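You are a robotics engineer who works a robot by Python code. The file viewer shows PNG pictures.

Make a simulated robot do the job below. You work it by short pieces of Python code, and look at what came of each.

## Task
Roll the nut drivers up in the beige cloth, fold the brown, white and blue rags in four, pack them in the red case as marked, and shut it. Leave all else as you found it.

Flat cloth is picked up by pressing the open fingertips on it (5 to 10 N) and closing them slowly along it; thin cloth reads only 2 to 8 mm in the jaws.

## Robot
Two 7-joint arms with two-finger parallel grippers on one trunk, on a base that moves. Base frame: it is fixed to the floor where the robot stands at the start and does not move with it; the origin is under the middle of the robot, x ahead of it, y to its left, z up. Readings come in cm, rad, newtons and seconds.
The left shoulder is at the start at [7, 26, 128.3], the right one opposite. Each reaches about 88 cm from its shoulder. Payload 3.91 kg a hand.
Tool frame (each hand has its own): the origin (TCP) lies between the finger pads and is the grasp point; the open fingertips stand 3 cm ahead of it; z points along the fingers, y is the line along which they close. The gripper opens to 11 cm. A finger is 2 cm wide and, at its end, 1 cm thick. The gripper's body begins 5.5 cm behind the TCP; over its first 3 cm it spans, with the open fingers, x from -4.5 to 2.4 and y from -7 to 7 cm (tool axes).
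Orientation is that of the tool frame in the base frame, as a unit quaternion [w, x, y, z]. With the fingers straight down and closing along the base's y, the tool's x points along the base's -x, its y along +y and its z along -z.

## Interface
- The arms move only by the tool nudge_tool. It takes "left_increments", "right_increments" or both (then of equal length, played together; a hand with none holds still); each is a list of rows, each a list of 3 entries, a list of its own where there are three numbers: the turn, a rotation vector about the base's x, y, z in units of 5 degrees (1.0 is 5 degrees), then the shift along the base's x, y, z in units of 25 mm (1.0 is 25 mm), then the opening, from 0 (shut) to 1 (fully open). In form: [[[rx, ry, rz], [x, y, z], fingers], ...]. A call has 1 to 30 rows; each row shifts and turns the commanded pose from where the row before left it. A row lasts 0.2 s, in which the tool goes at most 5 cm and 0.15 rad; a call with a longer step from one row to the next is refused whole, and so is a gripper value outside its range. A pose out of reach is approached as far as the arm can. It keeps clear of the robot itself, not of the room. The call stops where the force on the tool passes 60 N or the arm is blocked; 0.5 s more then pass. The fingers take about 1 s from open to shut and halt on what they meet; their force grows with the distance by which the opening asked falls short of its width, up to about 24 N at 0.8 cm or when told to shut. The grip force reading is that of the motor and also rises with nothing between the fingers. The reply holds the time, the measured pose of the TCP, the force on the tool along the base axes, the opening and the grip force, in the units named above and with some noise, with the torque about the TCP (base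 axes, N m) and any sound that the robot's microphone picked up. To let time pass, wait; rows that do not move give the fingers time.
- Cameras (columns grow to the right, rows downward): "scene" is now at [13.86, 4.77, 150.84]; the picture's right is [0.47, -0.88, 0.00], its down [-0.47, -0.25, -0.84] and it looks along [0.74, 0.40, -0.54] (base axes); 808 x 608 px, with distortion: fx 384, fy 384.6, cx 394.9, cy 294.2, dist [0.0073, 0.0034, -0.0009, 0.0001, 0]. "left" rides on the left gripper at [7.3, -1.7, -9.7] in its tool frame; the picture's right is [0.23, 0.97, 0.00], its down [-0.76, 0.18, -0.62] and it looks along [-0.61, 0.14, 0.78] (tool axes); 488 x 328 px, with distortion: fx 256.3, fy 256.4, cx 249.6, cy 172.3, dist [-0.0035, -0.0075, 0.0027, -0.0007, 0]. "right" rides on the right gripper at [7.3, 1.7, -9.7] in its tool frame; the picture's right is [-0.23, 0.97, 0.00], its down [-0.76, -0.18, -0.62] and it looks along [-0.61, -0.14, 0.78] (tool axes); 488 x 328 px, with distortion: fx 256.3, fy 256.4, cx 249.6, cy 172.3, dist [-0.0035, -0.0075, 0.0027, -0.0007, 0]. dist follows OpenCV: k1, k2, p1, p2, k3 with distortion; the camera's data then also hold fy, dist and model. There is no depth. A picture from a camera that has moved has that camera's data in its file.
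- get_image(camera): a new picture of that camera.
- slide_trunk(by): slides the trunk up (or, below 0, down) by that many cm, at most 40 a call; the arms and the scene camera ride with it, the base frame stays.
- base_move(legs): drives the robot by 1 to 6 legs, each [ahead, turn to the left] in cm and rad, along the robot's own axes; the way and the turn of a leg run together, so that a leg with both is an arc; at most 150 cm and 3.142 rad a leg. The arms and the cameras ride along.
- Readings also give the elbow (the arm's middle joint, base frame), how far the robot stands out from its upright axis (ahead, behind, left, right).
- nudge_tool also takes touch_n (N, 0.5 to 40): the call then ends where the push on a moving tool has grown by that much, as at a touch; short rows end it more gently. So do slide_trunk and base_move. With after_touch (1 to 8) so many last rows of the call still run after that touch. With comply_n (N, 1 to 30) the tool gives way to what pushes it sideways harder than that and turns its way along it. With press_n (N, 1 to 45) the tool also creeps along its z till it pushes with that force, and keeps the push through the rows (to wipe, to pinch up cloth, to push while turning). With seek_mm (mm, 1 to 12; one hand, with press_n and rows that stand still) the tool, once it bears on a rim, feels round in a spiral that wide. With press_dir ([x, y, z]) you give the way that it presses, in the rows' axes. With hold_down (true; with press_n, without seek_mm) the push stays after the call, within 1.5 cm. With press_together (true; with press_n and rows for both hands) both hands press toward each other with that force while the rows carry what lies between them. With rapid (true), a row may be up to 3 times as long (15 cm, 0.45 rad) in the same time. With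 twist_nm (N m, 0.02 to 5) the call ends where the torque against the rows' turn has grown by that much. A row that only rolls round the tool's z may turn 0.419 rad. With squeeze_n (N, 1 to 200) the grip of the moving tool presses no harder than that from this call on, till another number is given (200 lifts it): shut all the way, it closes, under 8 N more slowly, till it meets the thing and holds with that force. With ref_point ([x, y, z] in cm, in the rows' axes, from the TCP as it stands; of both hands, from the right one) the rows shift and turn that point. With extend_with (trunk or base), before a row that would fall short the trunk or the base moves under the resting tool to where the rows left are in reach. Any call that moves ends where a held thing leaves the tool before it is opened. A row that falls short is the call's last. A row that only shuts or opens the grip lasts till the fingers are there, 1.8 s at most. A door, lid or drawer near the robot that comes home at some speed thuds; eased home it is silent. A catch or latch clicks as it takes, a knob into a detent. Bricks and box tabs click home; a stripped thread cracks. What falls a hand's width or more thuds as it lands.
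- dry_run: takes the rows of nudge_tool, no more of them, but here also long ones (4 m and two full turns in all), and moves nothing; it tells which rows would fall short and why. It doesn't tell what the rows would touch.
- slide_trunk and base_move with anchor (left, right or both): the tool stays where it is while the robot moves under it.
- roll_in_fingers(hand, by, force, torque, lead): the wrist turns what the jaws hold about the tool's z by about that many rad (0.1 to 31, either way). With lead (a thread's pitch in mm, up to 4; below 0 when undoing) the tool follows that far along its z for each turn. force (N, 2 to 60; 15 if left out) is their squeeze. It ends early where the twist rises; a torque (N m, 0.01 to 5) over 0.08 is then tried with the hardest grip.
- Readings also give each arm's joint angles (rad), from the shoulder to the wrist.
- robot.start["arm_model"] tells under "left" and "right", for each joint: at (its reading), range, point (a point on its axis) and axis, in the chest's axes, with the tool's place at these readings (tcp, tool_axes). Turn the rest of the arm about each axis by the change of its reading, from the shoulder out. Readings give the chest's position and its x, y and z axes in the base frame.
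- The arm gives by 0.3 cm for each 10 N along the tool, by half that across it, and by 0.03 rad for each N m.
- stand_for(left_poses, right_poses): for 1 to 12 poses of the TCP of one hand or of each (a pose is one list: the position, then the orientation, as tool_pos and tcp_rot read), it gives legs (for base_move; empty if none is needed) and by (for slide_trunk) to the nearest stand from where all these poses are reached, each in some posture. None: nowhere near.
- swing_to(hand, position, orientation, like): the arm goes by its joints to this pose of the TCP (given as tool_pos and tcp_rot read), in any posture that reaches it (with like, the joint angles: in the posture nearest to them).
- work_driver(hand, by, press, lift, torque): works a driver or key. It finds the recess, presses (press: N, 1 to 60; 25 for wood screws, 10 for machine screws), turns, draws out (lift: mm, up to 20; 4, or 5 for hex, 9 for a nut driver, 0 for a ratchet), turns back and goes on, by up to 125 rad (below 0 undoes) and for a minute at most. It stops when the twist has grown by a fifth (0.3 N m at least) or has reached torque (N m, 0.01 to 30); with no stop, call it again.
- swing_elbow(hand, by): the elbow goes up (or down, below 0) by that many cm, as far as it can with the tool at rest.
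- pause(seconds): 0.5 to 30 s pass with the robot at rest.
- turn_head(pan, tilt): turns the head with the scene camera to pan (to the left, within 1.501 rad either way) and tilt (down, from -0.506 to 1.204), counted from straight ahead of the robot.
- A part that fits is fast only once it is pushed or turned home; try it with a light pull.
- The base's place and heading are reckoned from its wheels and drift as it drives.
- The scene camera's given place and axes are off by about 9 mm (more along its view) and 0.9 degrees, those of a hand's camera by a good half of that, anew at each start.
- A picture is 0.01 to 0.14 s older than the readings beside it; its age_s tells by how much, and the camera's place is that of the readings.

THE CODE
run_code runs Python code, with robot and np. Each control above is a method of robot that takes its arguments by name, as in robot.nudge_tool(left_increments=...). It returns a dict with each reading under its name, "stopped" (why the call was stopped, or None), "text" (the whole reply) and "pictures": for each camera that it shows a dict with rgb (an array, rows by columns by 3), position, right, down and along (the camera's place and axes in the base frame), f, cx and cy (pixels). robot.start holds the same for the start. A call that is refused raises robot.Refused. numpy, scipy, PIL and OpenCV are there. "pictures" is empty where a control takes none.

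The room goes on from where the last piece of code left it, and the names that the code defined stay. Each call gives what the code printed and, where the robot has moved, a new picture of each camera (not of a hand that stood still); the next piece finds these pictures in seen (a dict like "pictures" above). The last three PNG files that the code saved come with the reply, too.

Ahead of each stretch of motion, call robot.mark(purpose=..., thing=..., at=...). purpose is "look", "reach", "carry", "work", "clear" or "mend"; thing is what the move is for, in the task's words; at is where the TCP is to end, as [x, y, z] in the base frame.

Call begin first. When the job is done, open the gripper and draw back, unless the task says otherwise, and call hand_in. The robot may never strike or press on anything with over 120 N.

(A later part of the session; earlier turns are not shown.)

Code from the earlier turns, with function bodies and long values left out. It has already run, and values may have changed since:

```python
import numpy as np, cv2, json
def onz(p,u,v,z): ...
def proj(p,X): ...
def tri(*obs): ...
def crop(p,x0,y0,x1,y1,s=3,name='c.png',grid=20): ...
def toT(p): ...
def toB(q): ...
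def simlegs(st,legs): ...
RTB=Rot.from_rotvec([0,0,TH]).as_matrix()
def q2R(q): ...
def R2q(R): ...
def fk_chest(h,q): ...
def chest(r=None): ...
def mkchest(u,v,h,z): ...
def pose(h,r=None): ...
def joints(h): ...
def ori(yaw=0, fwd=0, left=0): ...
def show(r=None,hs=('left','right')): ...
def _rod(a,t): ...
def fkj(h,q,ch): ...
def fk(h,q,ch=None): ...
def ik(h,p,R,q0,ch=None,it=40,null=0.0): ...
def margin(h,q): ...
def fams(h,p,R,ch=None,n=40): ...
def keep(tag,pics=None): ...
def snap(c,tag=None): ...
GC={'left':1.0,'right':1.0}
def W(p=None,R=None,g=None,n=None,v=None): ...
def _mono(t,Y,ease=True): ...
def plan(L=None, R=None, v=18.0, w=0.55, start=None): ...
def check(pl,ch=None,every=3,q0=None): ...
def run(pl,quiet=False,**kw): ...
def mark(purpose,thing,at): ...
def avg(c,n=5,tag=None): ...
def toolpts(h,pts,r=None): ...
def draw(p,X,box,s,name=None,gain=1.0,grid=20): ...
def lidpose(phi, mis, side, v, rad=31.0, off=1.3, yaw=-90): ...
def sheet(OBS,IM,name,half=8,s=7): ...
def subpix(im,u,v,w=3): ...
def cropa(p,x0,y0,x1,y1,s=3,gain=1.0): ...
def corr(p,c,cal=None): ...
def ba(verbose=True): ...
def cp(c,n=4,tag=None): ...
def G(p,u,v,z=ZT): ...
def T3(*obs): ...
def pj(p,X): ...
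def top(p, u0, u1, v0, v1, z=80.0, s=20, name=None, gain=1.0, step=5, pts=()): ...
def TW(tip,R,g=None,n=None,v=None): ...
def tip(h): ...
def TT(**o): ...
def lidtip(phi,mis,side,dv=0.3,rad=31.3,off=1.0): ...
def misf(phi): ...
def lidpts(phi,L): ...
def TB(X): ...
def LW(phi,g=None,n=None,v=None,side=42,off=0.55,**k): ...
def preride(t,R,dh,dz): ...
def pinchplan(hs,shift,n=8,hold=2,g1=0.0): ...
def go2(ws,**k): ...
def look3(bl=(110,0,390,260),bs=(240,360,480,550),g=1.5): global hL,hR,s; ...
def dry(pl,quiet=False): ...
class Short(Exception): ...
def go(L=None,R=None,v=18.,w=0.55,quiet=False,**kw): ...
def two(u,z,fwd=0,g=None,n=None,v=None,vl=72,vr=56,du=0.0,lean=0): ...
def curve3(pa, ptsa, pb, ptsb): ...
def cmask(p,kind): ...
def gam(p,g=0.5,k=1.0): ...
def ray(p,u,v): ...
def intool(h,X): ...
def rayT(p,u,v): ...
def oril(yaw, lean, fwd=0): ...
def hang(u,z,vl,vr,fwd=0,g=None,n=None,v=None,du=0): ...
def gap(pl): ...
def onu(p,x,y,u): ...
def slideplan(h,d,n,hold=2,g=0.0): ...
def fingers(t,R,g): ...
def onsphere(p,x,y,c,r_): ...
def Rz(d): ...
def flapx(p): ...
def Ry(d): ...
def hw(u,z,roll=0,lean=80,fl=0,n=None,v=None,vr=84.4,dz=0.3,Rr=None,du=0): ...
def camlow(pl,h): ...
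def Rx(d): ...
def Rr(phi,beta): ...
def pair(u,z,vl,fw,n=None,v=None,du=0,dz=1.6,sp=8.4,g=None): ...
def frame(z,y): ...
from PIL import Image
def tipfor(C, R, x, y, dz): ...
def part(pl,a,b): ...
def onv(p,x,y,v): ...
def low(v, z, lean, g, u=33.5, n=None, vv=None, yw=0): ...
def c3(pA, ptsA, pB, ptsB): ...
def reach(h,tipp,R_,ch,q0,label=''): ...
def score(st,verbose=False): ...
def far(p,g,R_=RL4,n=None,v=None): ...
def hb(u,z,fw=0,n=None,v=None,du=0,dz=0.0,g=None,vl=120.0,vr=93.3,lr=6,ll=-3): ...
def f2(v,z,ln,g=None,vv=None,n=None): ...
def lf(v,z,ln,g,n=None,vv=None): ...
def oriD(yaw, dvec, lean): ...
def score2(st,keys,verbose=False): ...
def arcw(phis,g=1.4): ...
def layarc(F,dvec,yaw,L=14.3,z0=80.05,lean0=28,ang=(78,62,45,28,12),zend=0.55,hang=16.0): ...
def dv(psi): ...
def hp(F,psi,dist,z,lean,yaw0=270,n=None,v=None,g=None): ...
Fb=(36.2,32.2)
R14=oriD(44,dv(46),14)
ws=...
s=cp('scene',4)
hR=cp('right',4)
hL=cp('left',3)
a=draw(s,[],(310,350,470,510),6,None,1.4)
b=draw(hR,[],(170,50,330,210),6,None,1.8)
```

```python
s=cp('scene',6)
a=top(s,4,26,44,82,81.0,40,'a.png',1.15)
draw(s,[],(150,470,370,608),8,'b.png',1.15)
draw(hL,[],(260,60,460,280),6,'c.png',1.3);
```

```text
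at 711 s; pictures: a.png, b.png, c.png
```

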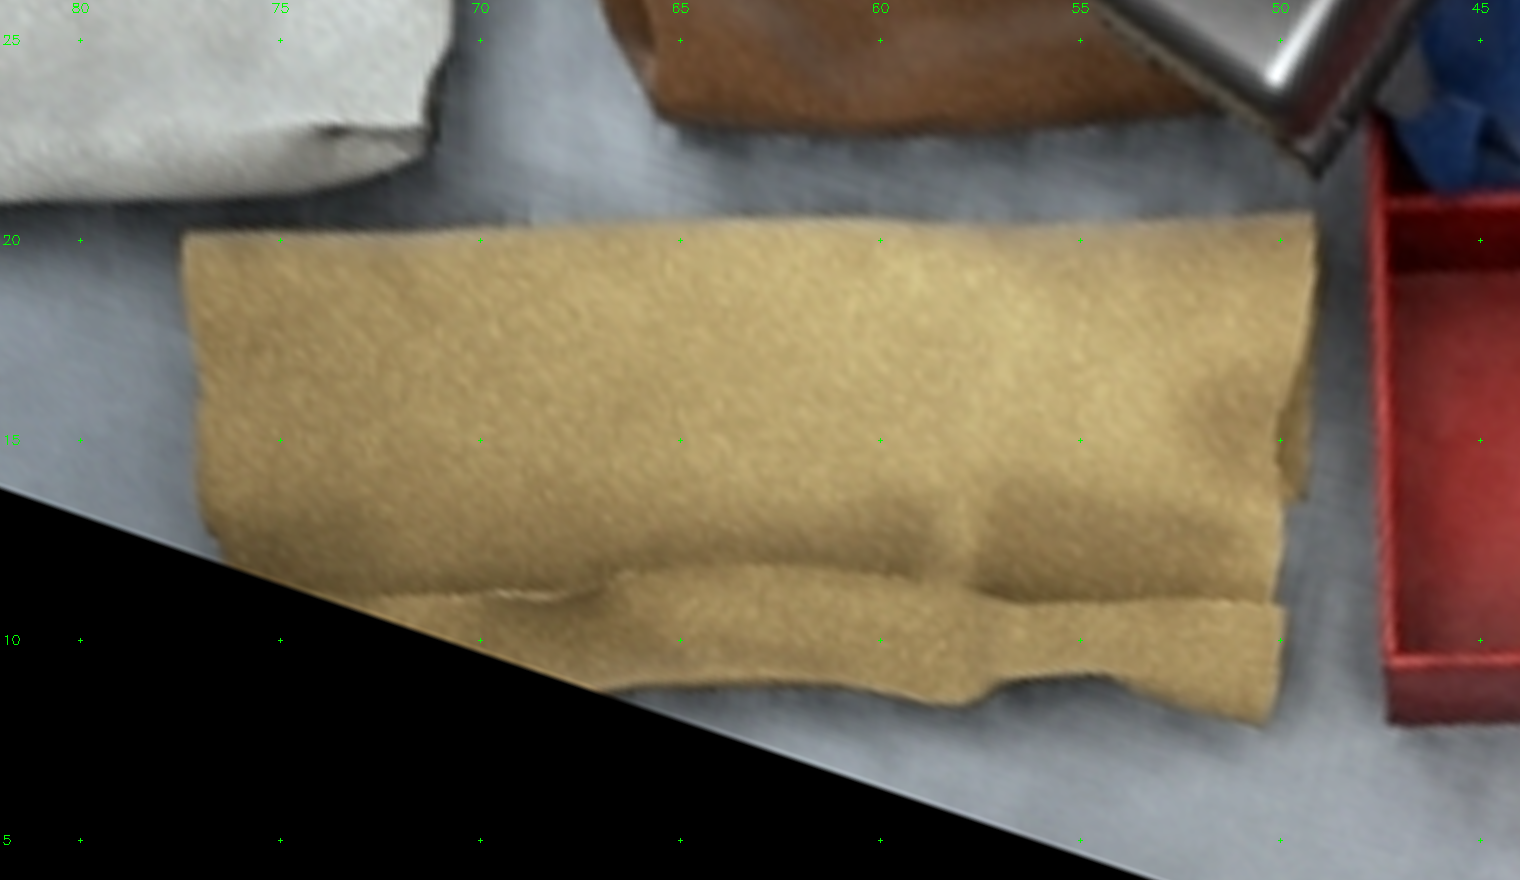

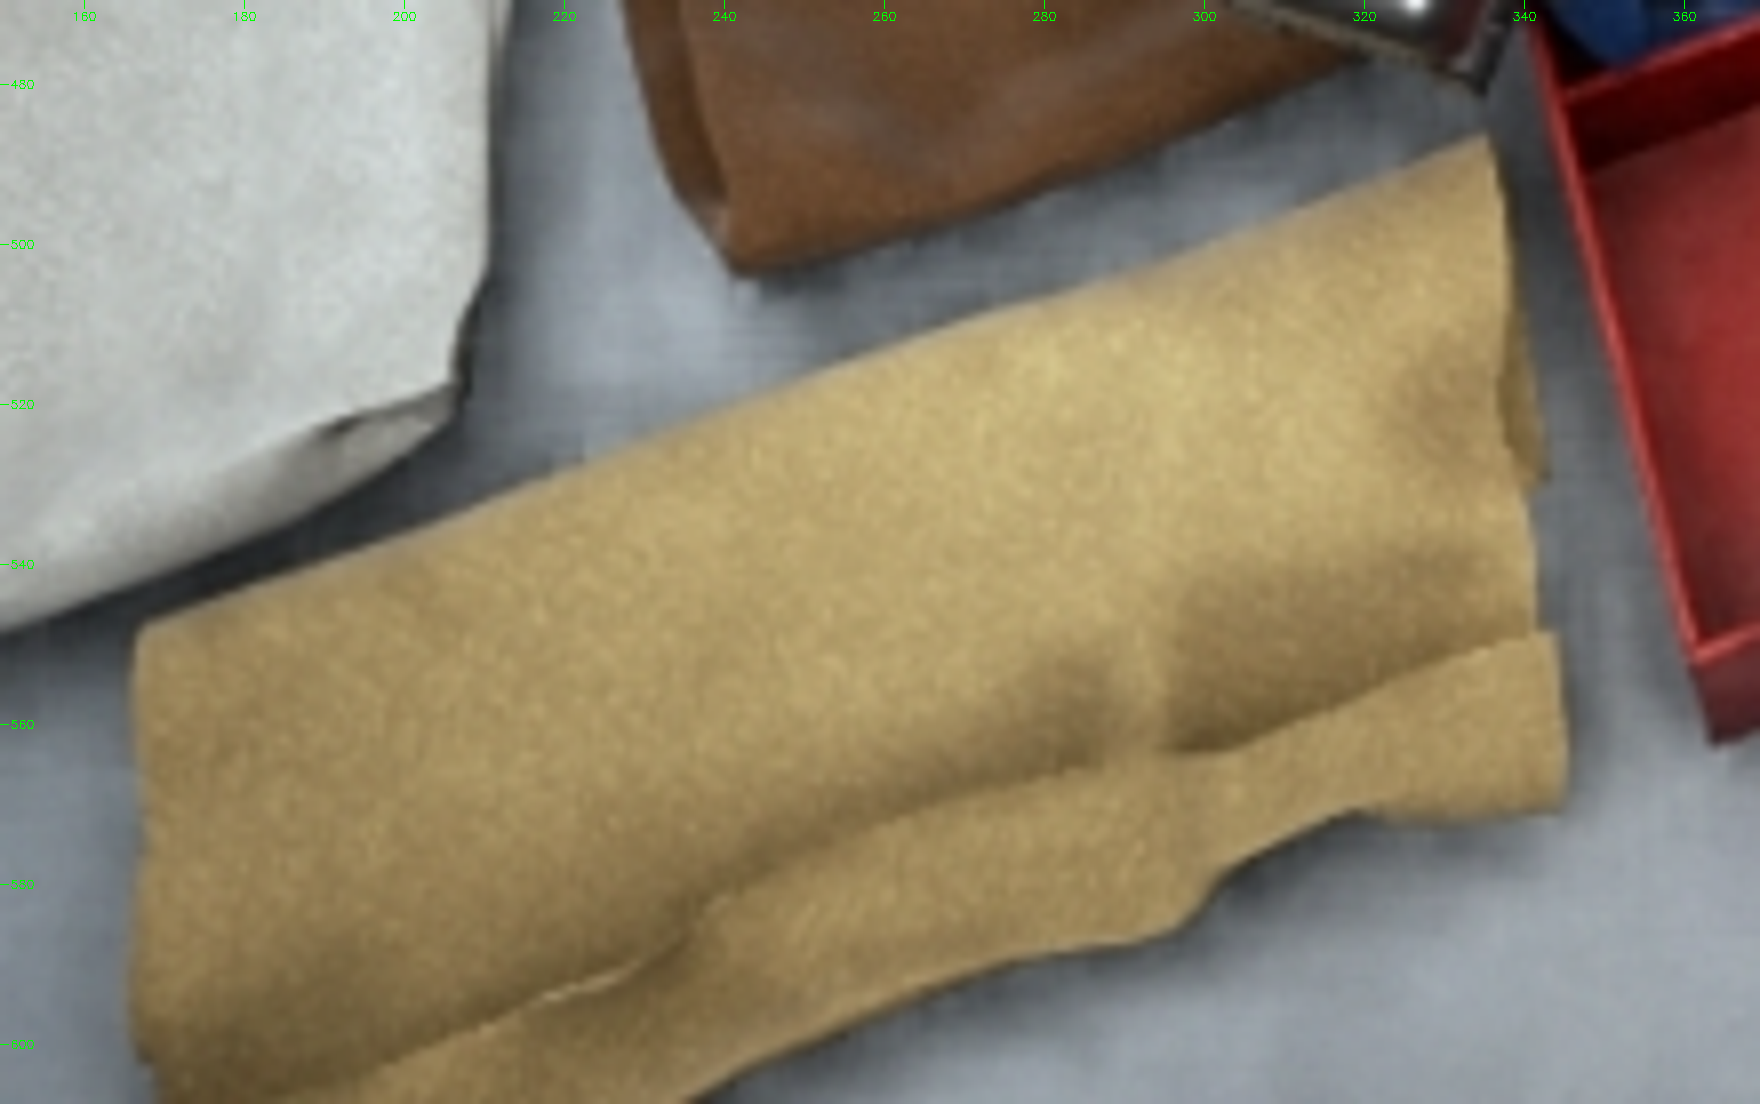

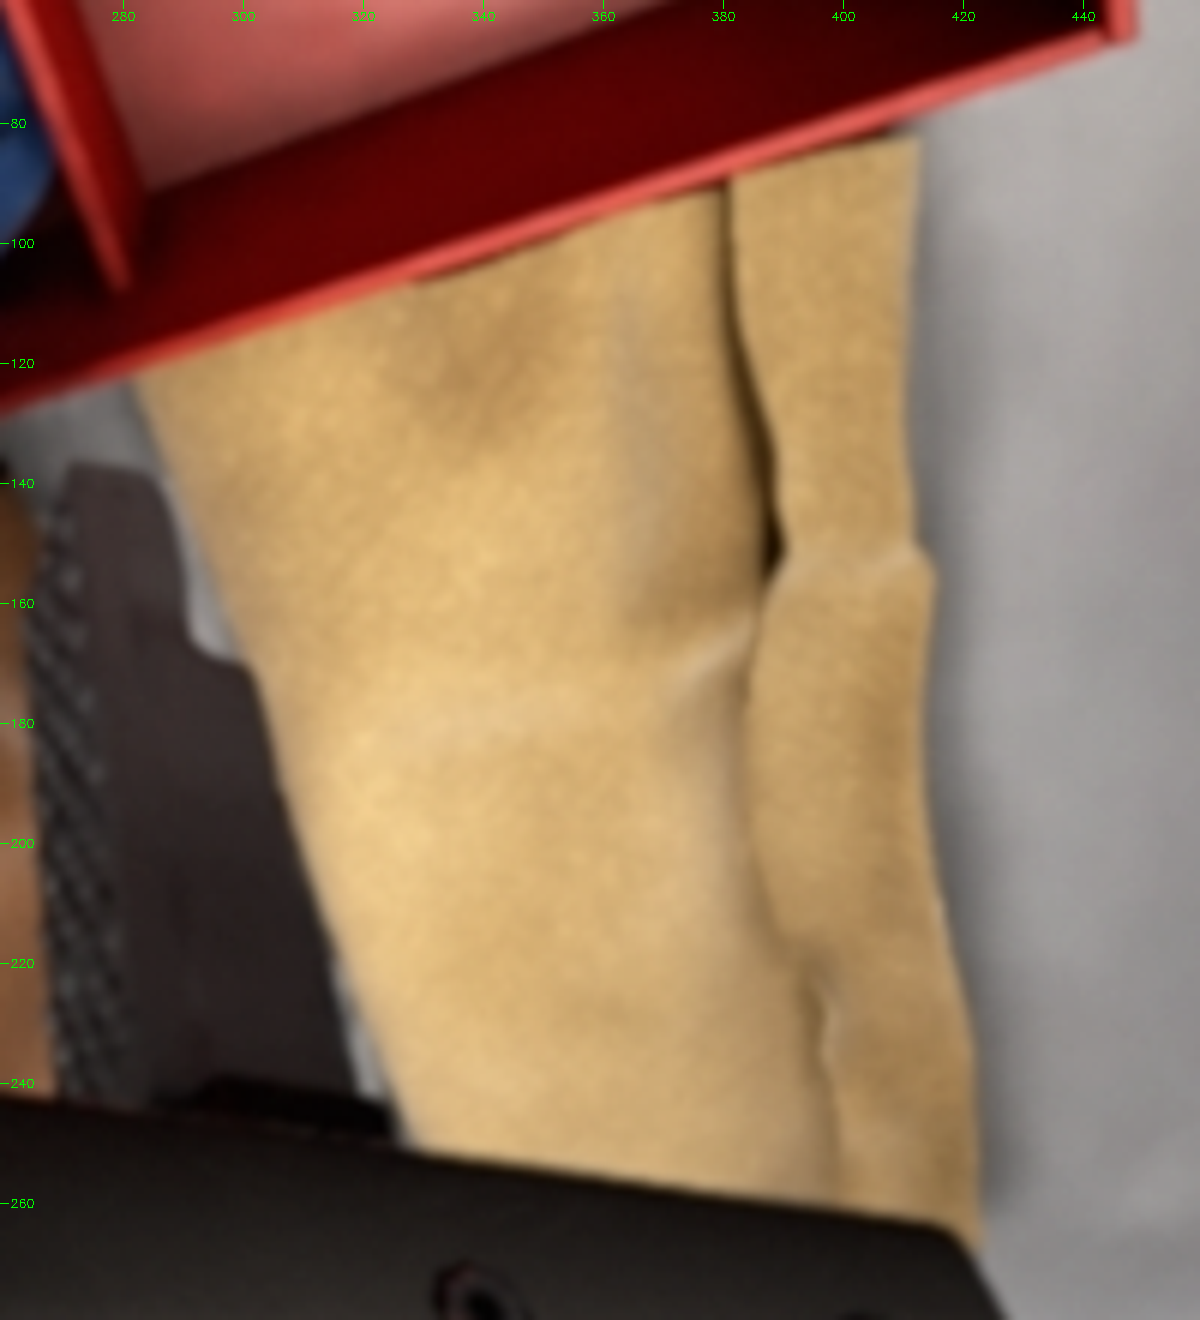

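```python
nm=['h5','h7','h8','h9','h10','h11','hL0','hR0','hL0b','hR0b','hLa','hRb','old','oldc','cam','hLW']
ims=[]
for k in nm:
    im=cv2.resize(globals()[k]['rgb'],(488,328)).copy();cv2.putText(im,k,(5,20),0,0.7,(0,255,0),2);ims.append(im)
Image.fromarray(np.vstack([np.hstack(ims[i*4:i*4+4]) for i in range(4)])).save('a.png')
nm=['s0','s2','s5','s7','s9','sG']
ims=[]
for k in nm:
    im=cv2.resize(globals()[k]['rgb'],(646,486)).copy();cv2.putText(im,k,(5,20),0,0.7,(0,255,0),2);ims.append(im)
Image.fromarray(np.vstack([np.hstack(ims[i*3:i*3+3]) for i in range(2)])).save('b.png')
```

```text
at 711 s; pictures: a.png, b.png
```

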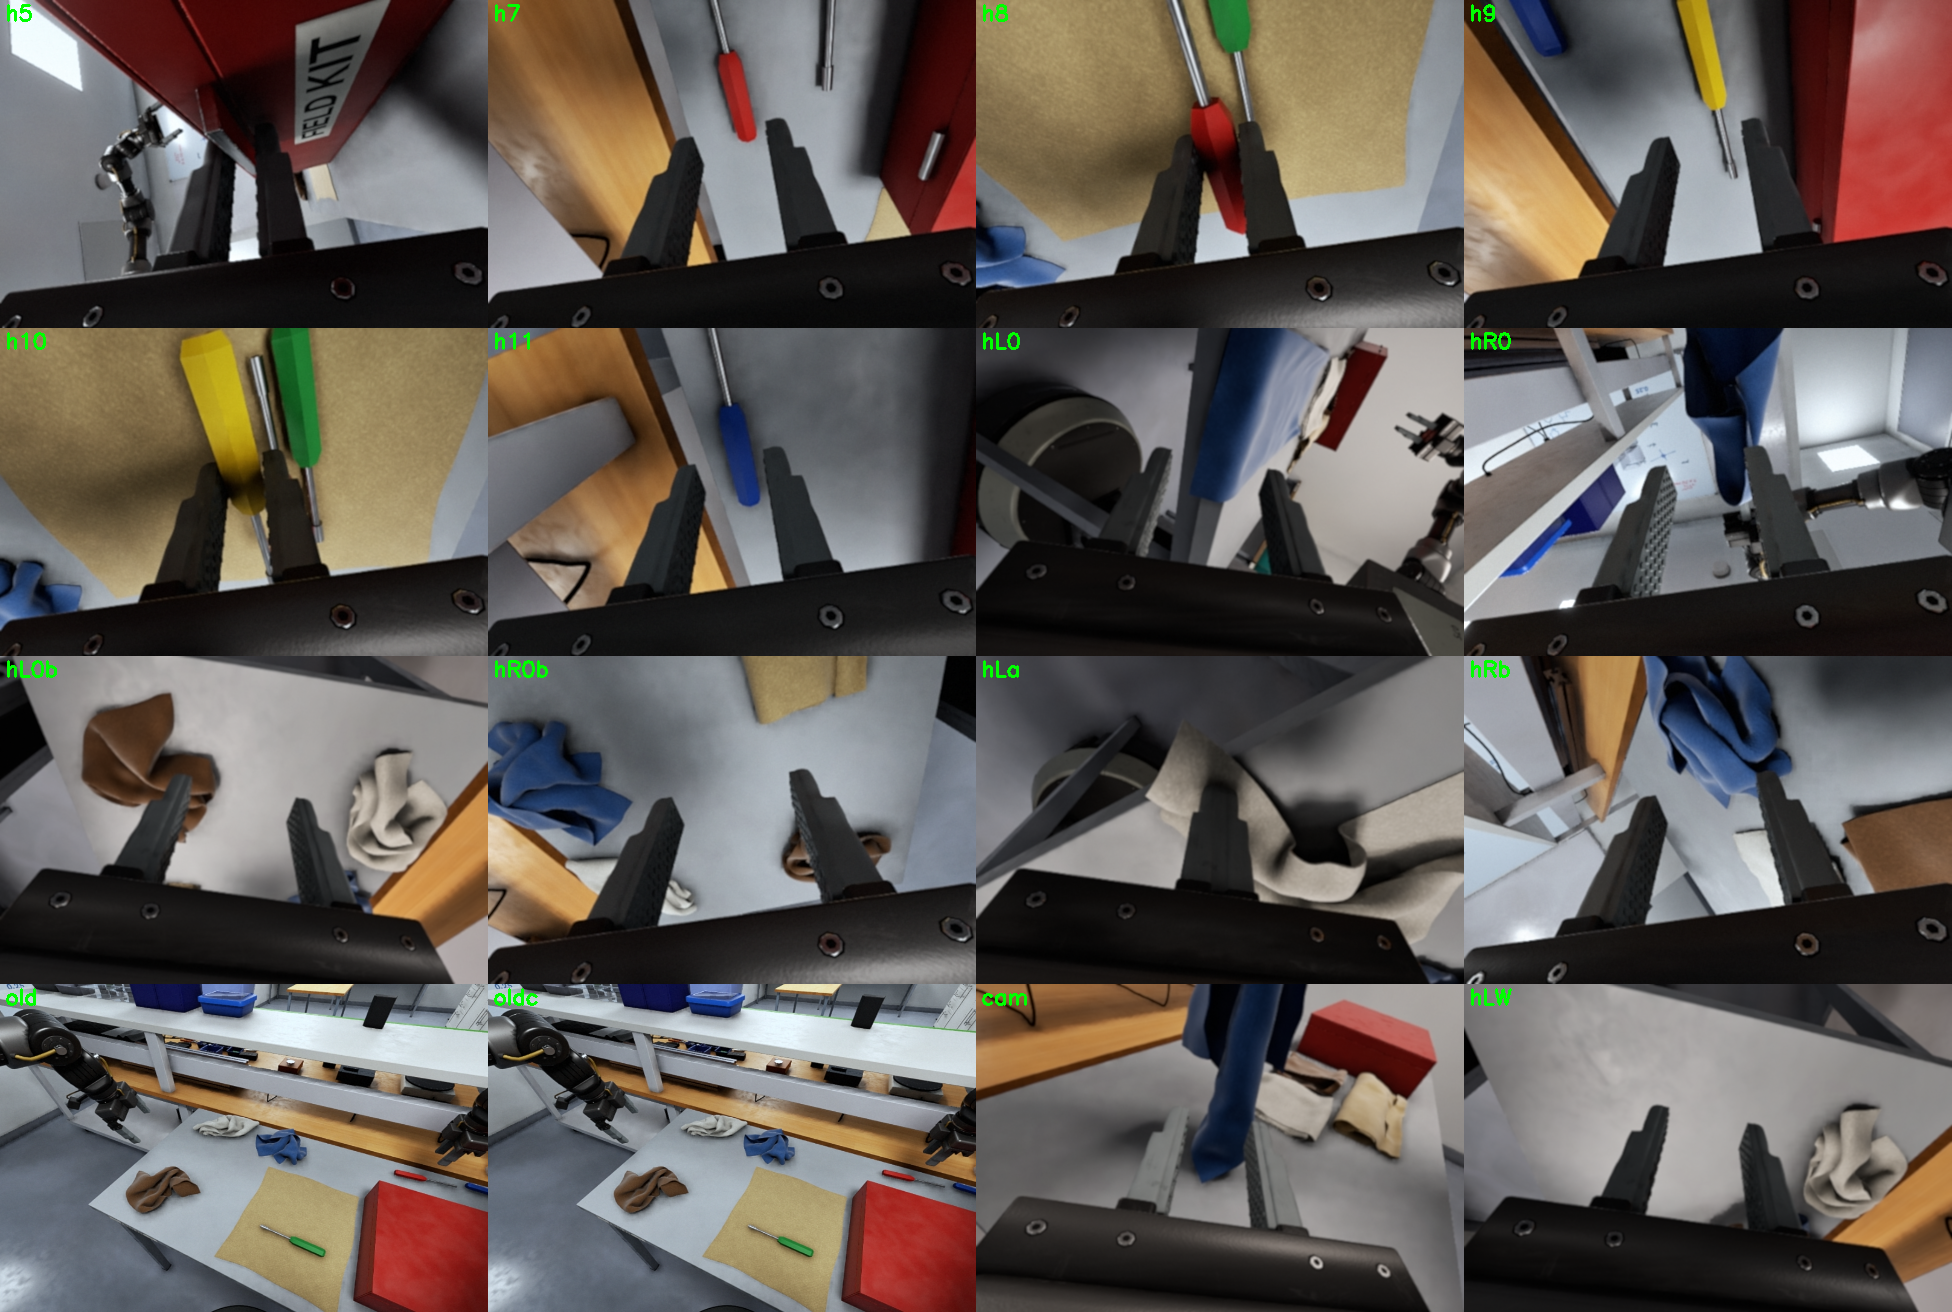

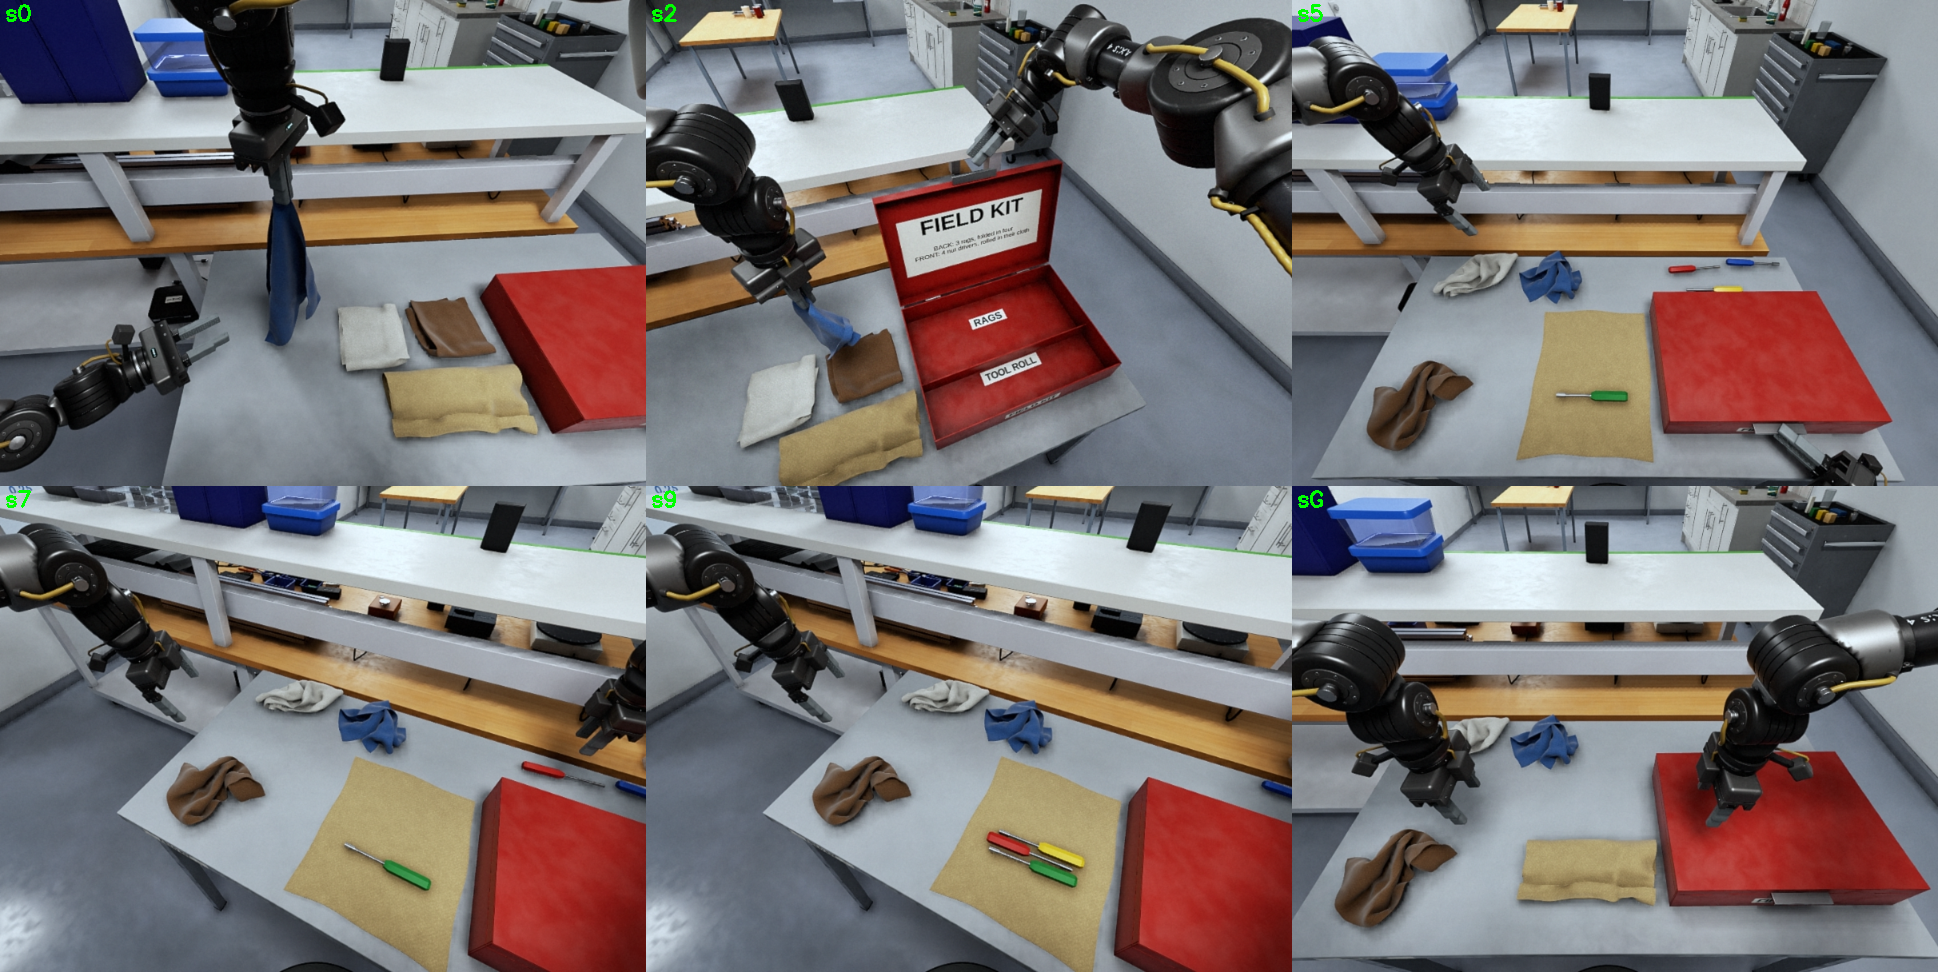

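```python
RLr=ori(90,0,0);RRr=ori(-270,0,5)
wsL=[TW([18,62,94],ori(75,3,-3),7),TW([16.2,75.0,86],RLr,9.4)]
wsR=[TW([16,34,97],ori(-270,8,15),7),TW([16.3,51.1,88.5],RRr,9.4)]
pl=plan(wsL,wsR,v=18,w=0.6);check(pl);print(dry(pl),gap(pl).min())
plx=plan(wsL+[TW([16.2,75,80.15],RLr),TW([16.2,74,93],RLr),TW([14.4,38,93],RLr),TW([14.4,38,81.5],RLr)],wsR+[TW([16.3,51.1,80.15],RRr),TW([16.3,52,93],RRr),TW([15,16,93],RRr),TW([15,16,81.5],RRr)]);check(plx);print(dry(plx))
mark('reach','tool roll',wsL[-1]['p'].tolist())
r=run(pl)
s=cp('scene',4);hR=cp('right',4);hL=cp('left',4)
a=top(hR,5,26,44,66,81.2,36,None,1.1);b=top(hL,5,26,62,84,81.2,36,None,1.1);Image.fromarray(np.hstack([b,a])).save('a.png')
draw(hR,[],(0,0,488,240),4,'b.png',1.2);
```

```text
left rows 14 worst (np.float64(0.0), 14) min margin 0.05 q end [ 1.08  1.02 -1.96  2.29 -1.07 -0.7  -1.68] elbow [ 24.  65. 124.] [ 34.  96. 132.]
right rows 14 worst (np.float64(0.0), 14) min margin 0.11 q end [ 1.29 -0.29 -1.93  1.53 -1.2  -0.25  1.49] elbow [-15. -14. 125.] [ 16.  26. 137.]
DRY(x1): ['every row is in reach']
True 24.0
left rows 36 worst (np.float64(0.55), 22) min margin 0.04 q end [ 1.2  -0.11 -2.05  1.56 -1.13 -0.36 -1.14] elbow [ 21.  54. 120.] [ 34.  97. 135.]
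right rows 36 worst (np.float64(0.0), 36) min margin 0.09 q end [ 1.18  0.57 -1.9   1.68 -1.   -0.31  0.71] elbow [-15. -14. 118.] [ 17.  27. 137.]
DRY(x2): ['every row is in reach']
True
t 714.8 stopped None base [-19.   50.8] -0.326 chest z 135.83
left [16.18 74.98 89.04] z [-0. -0. -1.] y [-1. -0.  0.] F [ 0.6  0.4 -0.1] open 9.44 gf 0.1 q [ 1.24  0.98 -2.18  2.3  -0.94 -0.7  -1.68] elb [ 26.  95. 126.]
right [16.32 50.87 91.54] z [ 0.01  0.09 -1.  ] y [-1.    0.   -0.01] F [ 0.6  0.7 -0.1] open 9.39 gf 0.1 q [ 1.35 -0.32 -2.01  1.55 -1.11 -0.2   1.54] elb [ 16.  27. 127.]
["left joints allow a turn about the tool's z of: [1.222, -4.538]", "right joints allow a turn about the tool's z of: [1.571, -4.538]", 'stops so far: 1']
at 715 s; pictures: scene, right, left, a.png, b.png
```

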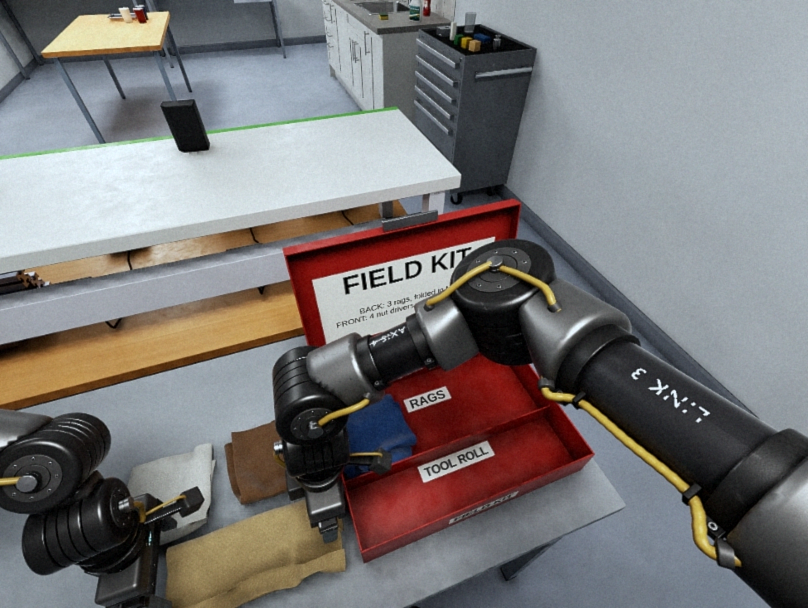

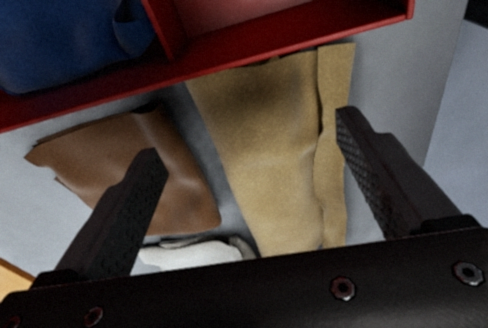

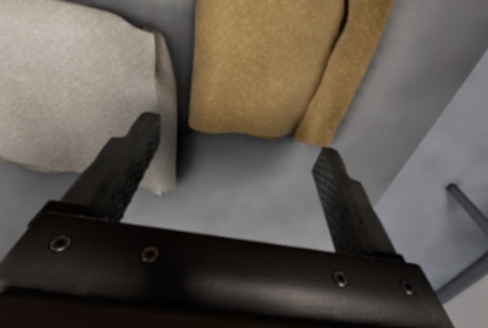

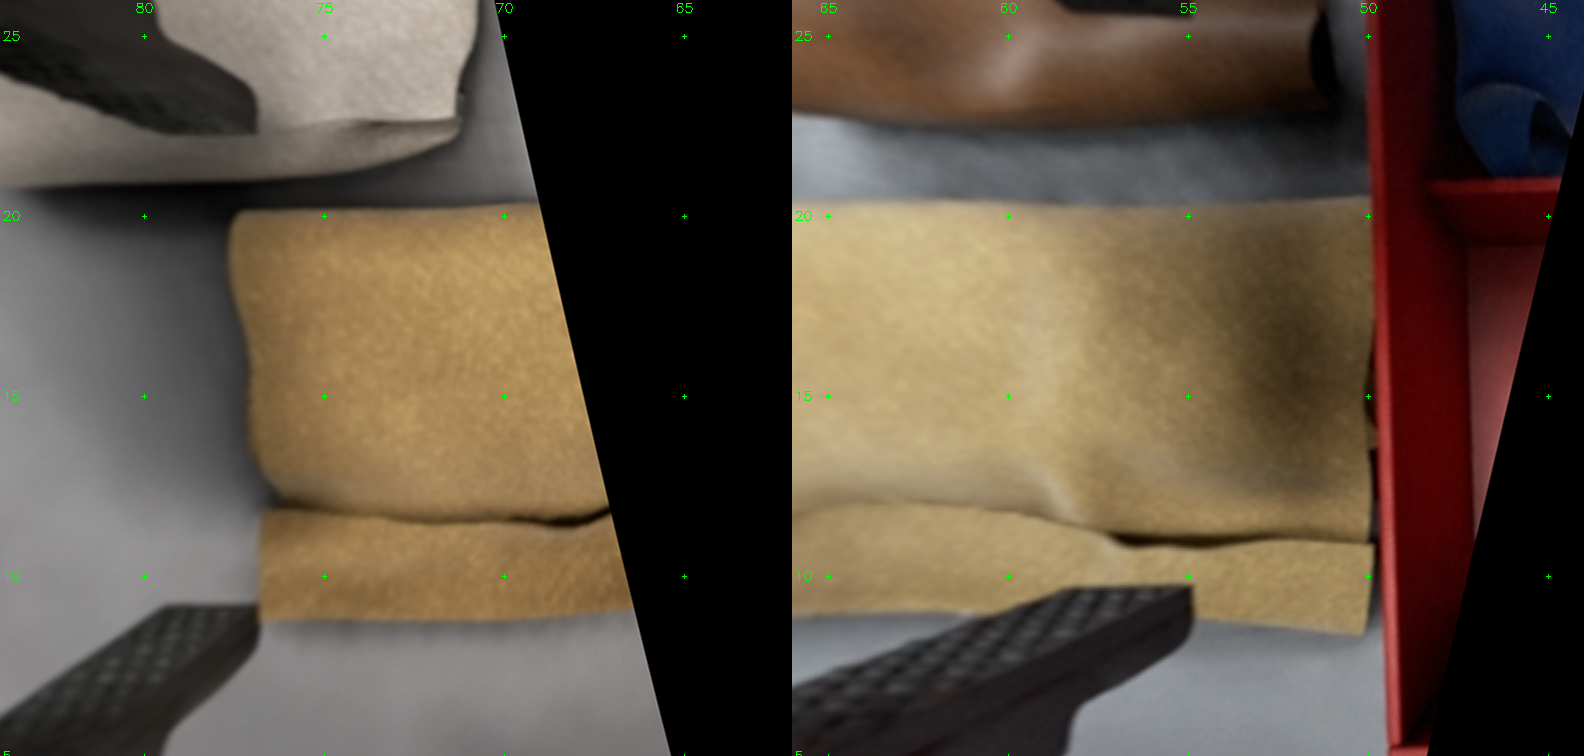

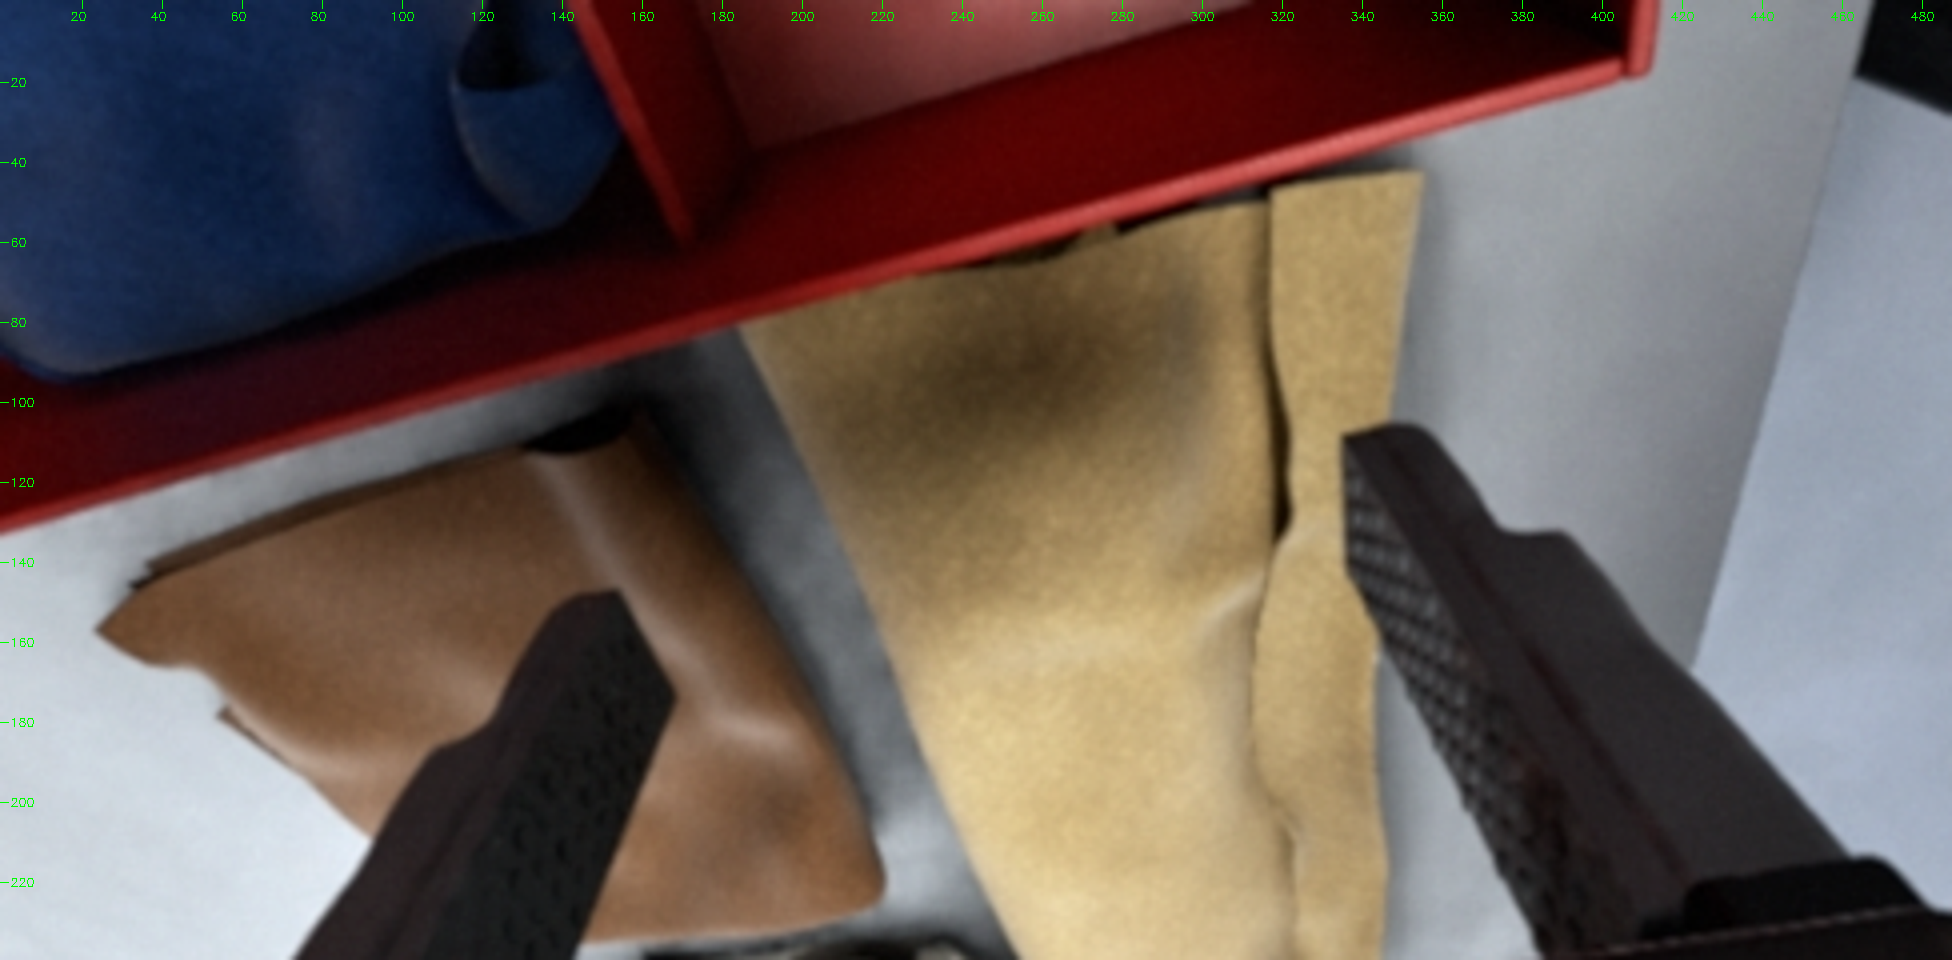

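```python
cL=np.array([16.1,75.0]);cR=np.array([16.6,51.15])
wsL=[TW([*cL,83.2],RLr,9.2),TW([*cL,81.7],RLr,8.3,n=2),TW([*cL,80.55],RLr,7.4,n=2)]
wsR=[TW([cR[0],cR[1]-0.1,83.2],RRr,9.3),TW([*cR,81.7],RRr,8.6,n=2),TW([*cR,80.6],RRr,7.9,n=2)]
mark('reach','tool roll',[*cL,83.15])
go(wsL,wsR,v=10)
pl={h:dict(rows=[[[0,0,0],[0,0,0],GC[h]]]*3+[[[0,0,0],(RTB@np.array([0,sg*0.05,0])/2.5).tolist(),float(GC[h]+(3.8/11-GC[h])*(i+1)/6)] for i in range(6)]+[[[0,0,0],[0,0,0],3.8/11]]) for h,sg in (('left',-1),('right',1))}
r=run(pl,press_n=3);print(tip('left').round(2),tip('right').round(2))
s=cp('scene',3);hR=cp('right',4);hL=cp('left',4)
a=draw(hL,[],(100,0,400,230),3,None,1.5);b=draw(hR,[],(100,0,400,230),3,None,1.5);Image.fromarray(np.hstack([a,b])).save('a.png')
draw(s,[],(130,460,380,608),7,'b.png',1.2);
```

```text
t 717.3 stopped None base [-19.   50.8] -0.326 chest z 135.91
left [16.09 74.94 83.57] z [ 0.  0. -1.] y [-1. -0. -0.] F [0.7 0.6 0.2] open 7.44 gf 0.1 q [ 1.09  0.94 -2.17  2.13 -0.76 -0.72 -1.86] elb [ 25.  94. 123.]
right [16.66 50.89 83.54] z [-0.01  0.09 -1.  ] y [-1.   -0.    0.01] F [ 1.   0.6 -0.1] open 7.9 gf 0.1 q [ 1.13 -0.31 -2.03  1.29 -1.07 -0.29  1.28] elb [ 13.  28. 120.]
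["left joints allow a turn about the tool's z of: [1.222, -4.887]", "right joints allow a turn about the tool's z of: [2.094, -4.363]", 'stops so far: 1']
t 721.3 stopped None base [-19.   50.8] -0.326 chest z 135.91
left [15.98 74.66 83.26] z [ 0. -0. -1.] y [-1.  0. -0.] F [0.8 0.5 3.3] open 3.7 gf 0.8 q [ 1.07  0.94 -2.16  2.12 -0.76 -0.73 -1.86] elb [ 25.  94. 123.]
right [16.56 51.23 83.21] z [-0.01  0.09 -1.  ] y [-1.   -0.01  0.01] F [0.6 0.1 2.9] open 3.72 gf 0.5 q [ 1.12 -0.32 -2.04  1.27 -1.06 -0.29  1.27] elb [ 13.  28. 120.]
["left joints allow a turn about the tool's z of: [1.222, -4.887]", "right joints allow a turn about the tool's z of: [2.094, -4.363]", 'stops so far: 1']
[15.99 74.66 80.26] [16.54 51.49 80.22]
at 721 s; pictures: scene, right, left, a.png, b.png
```

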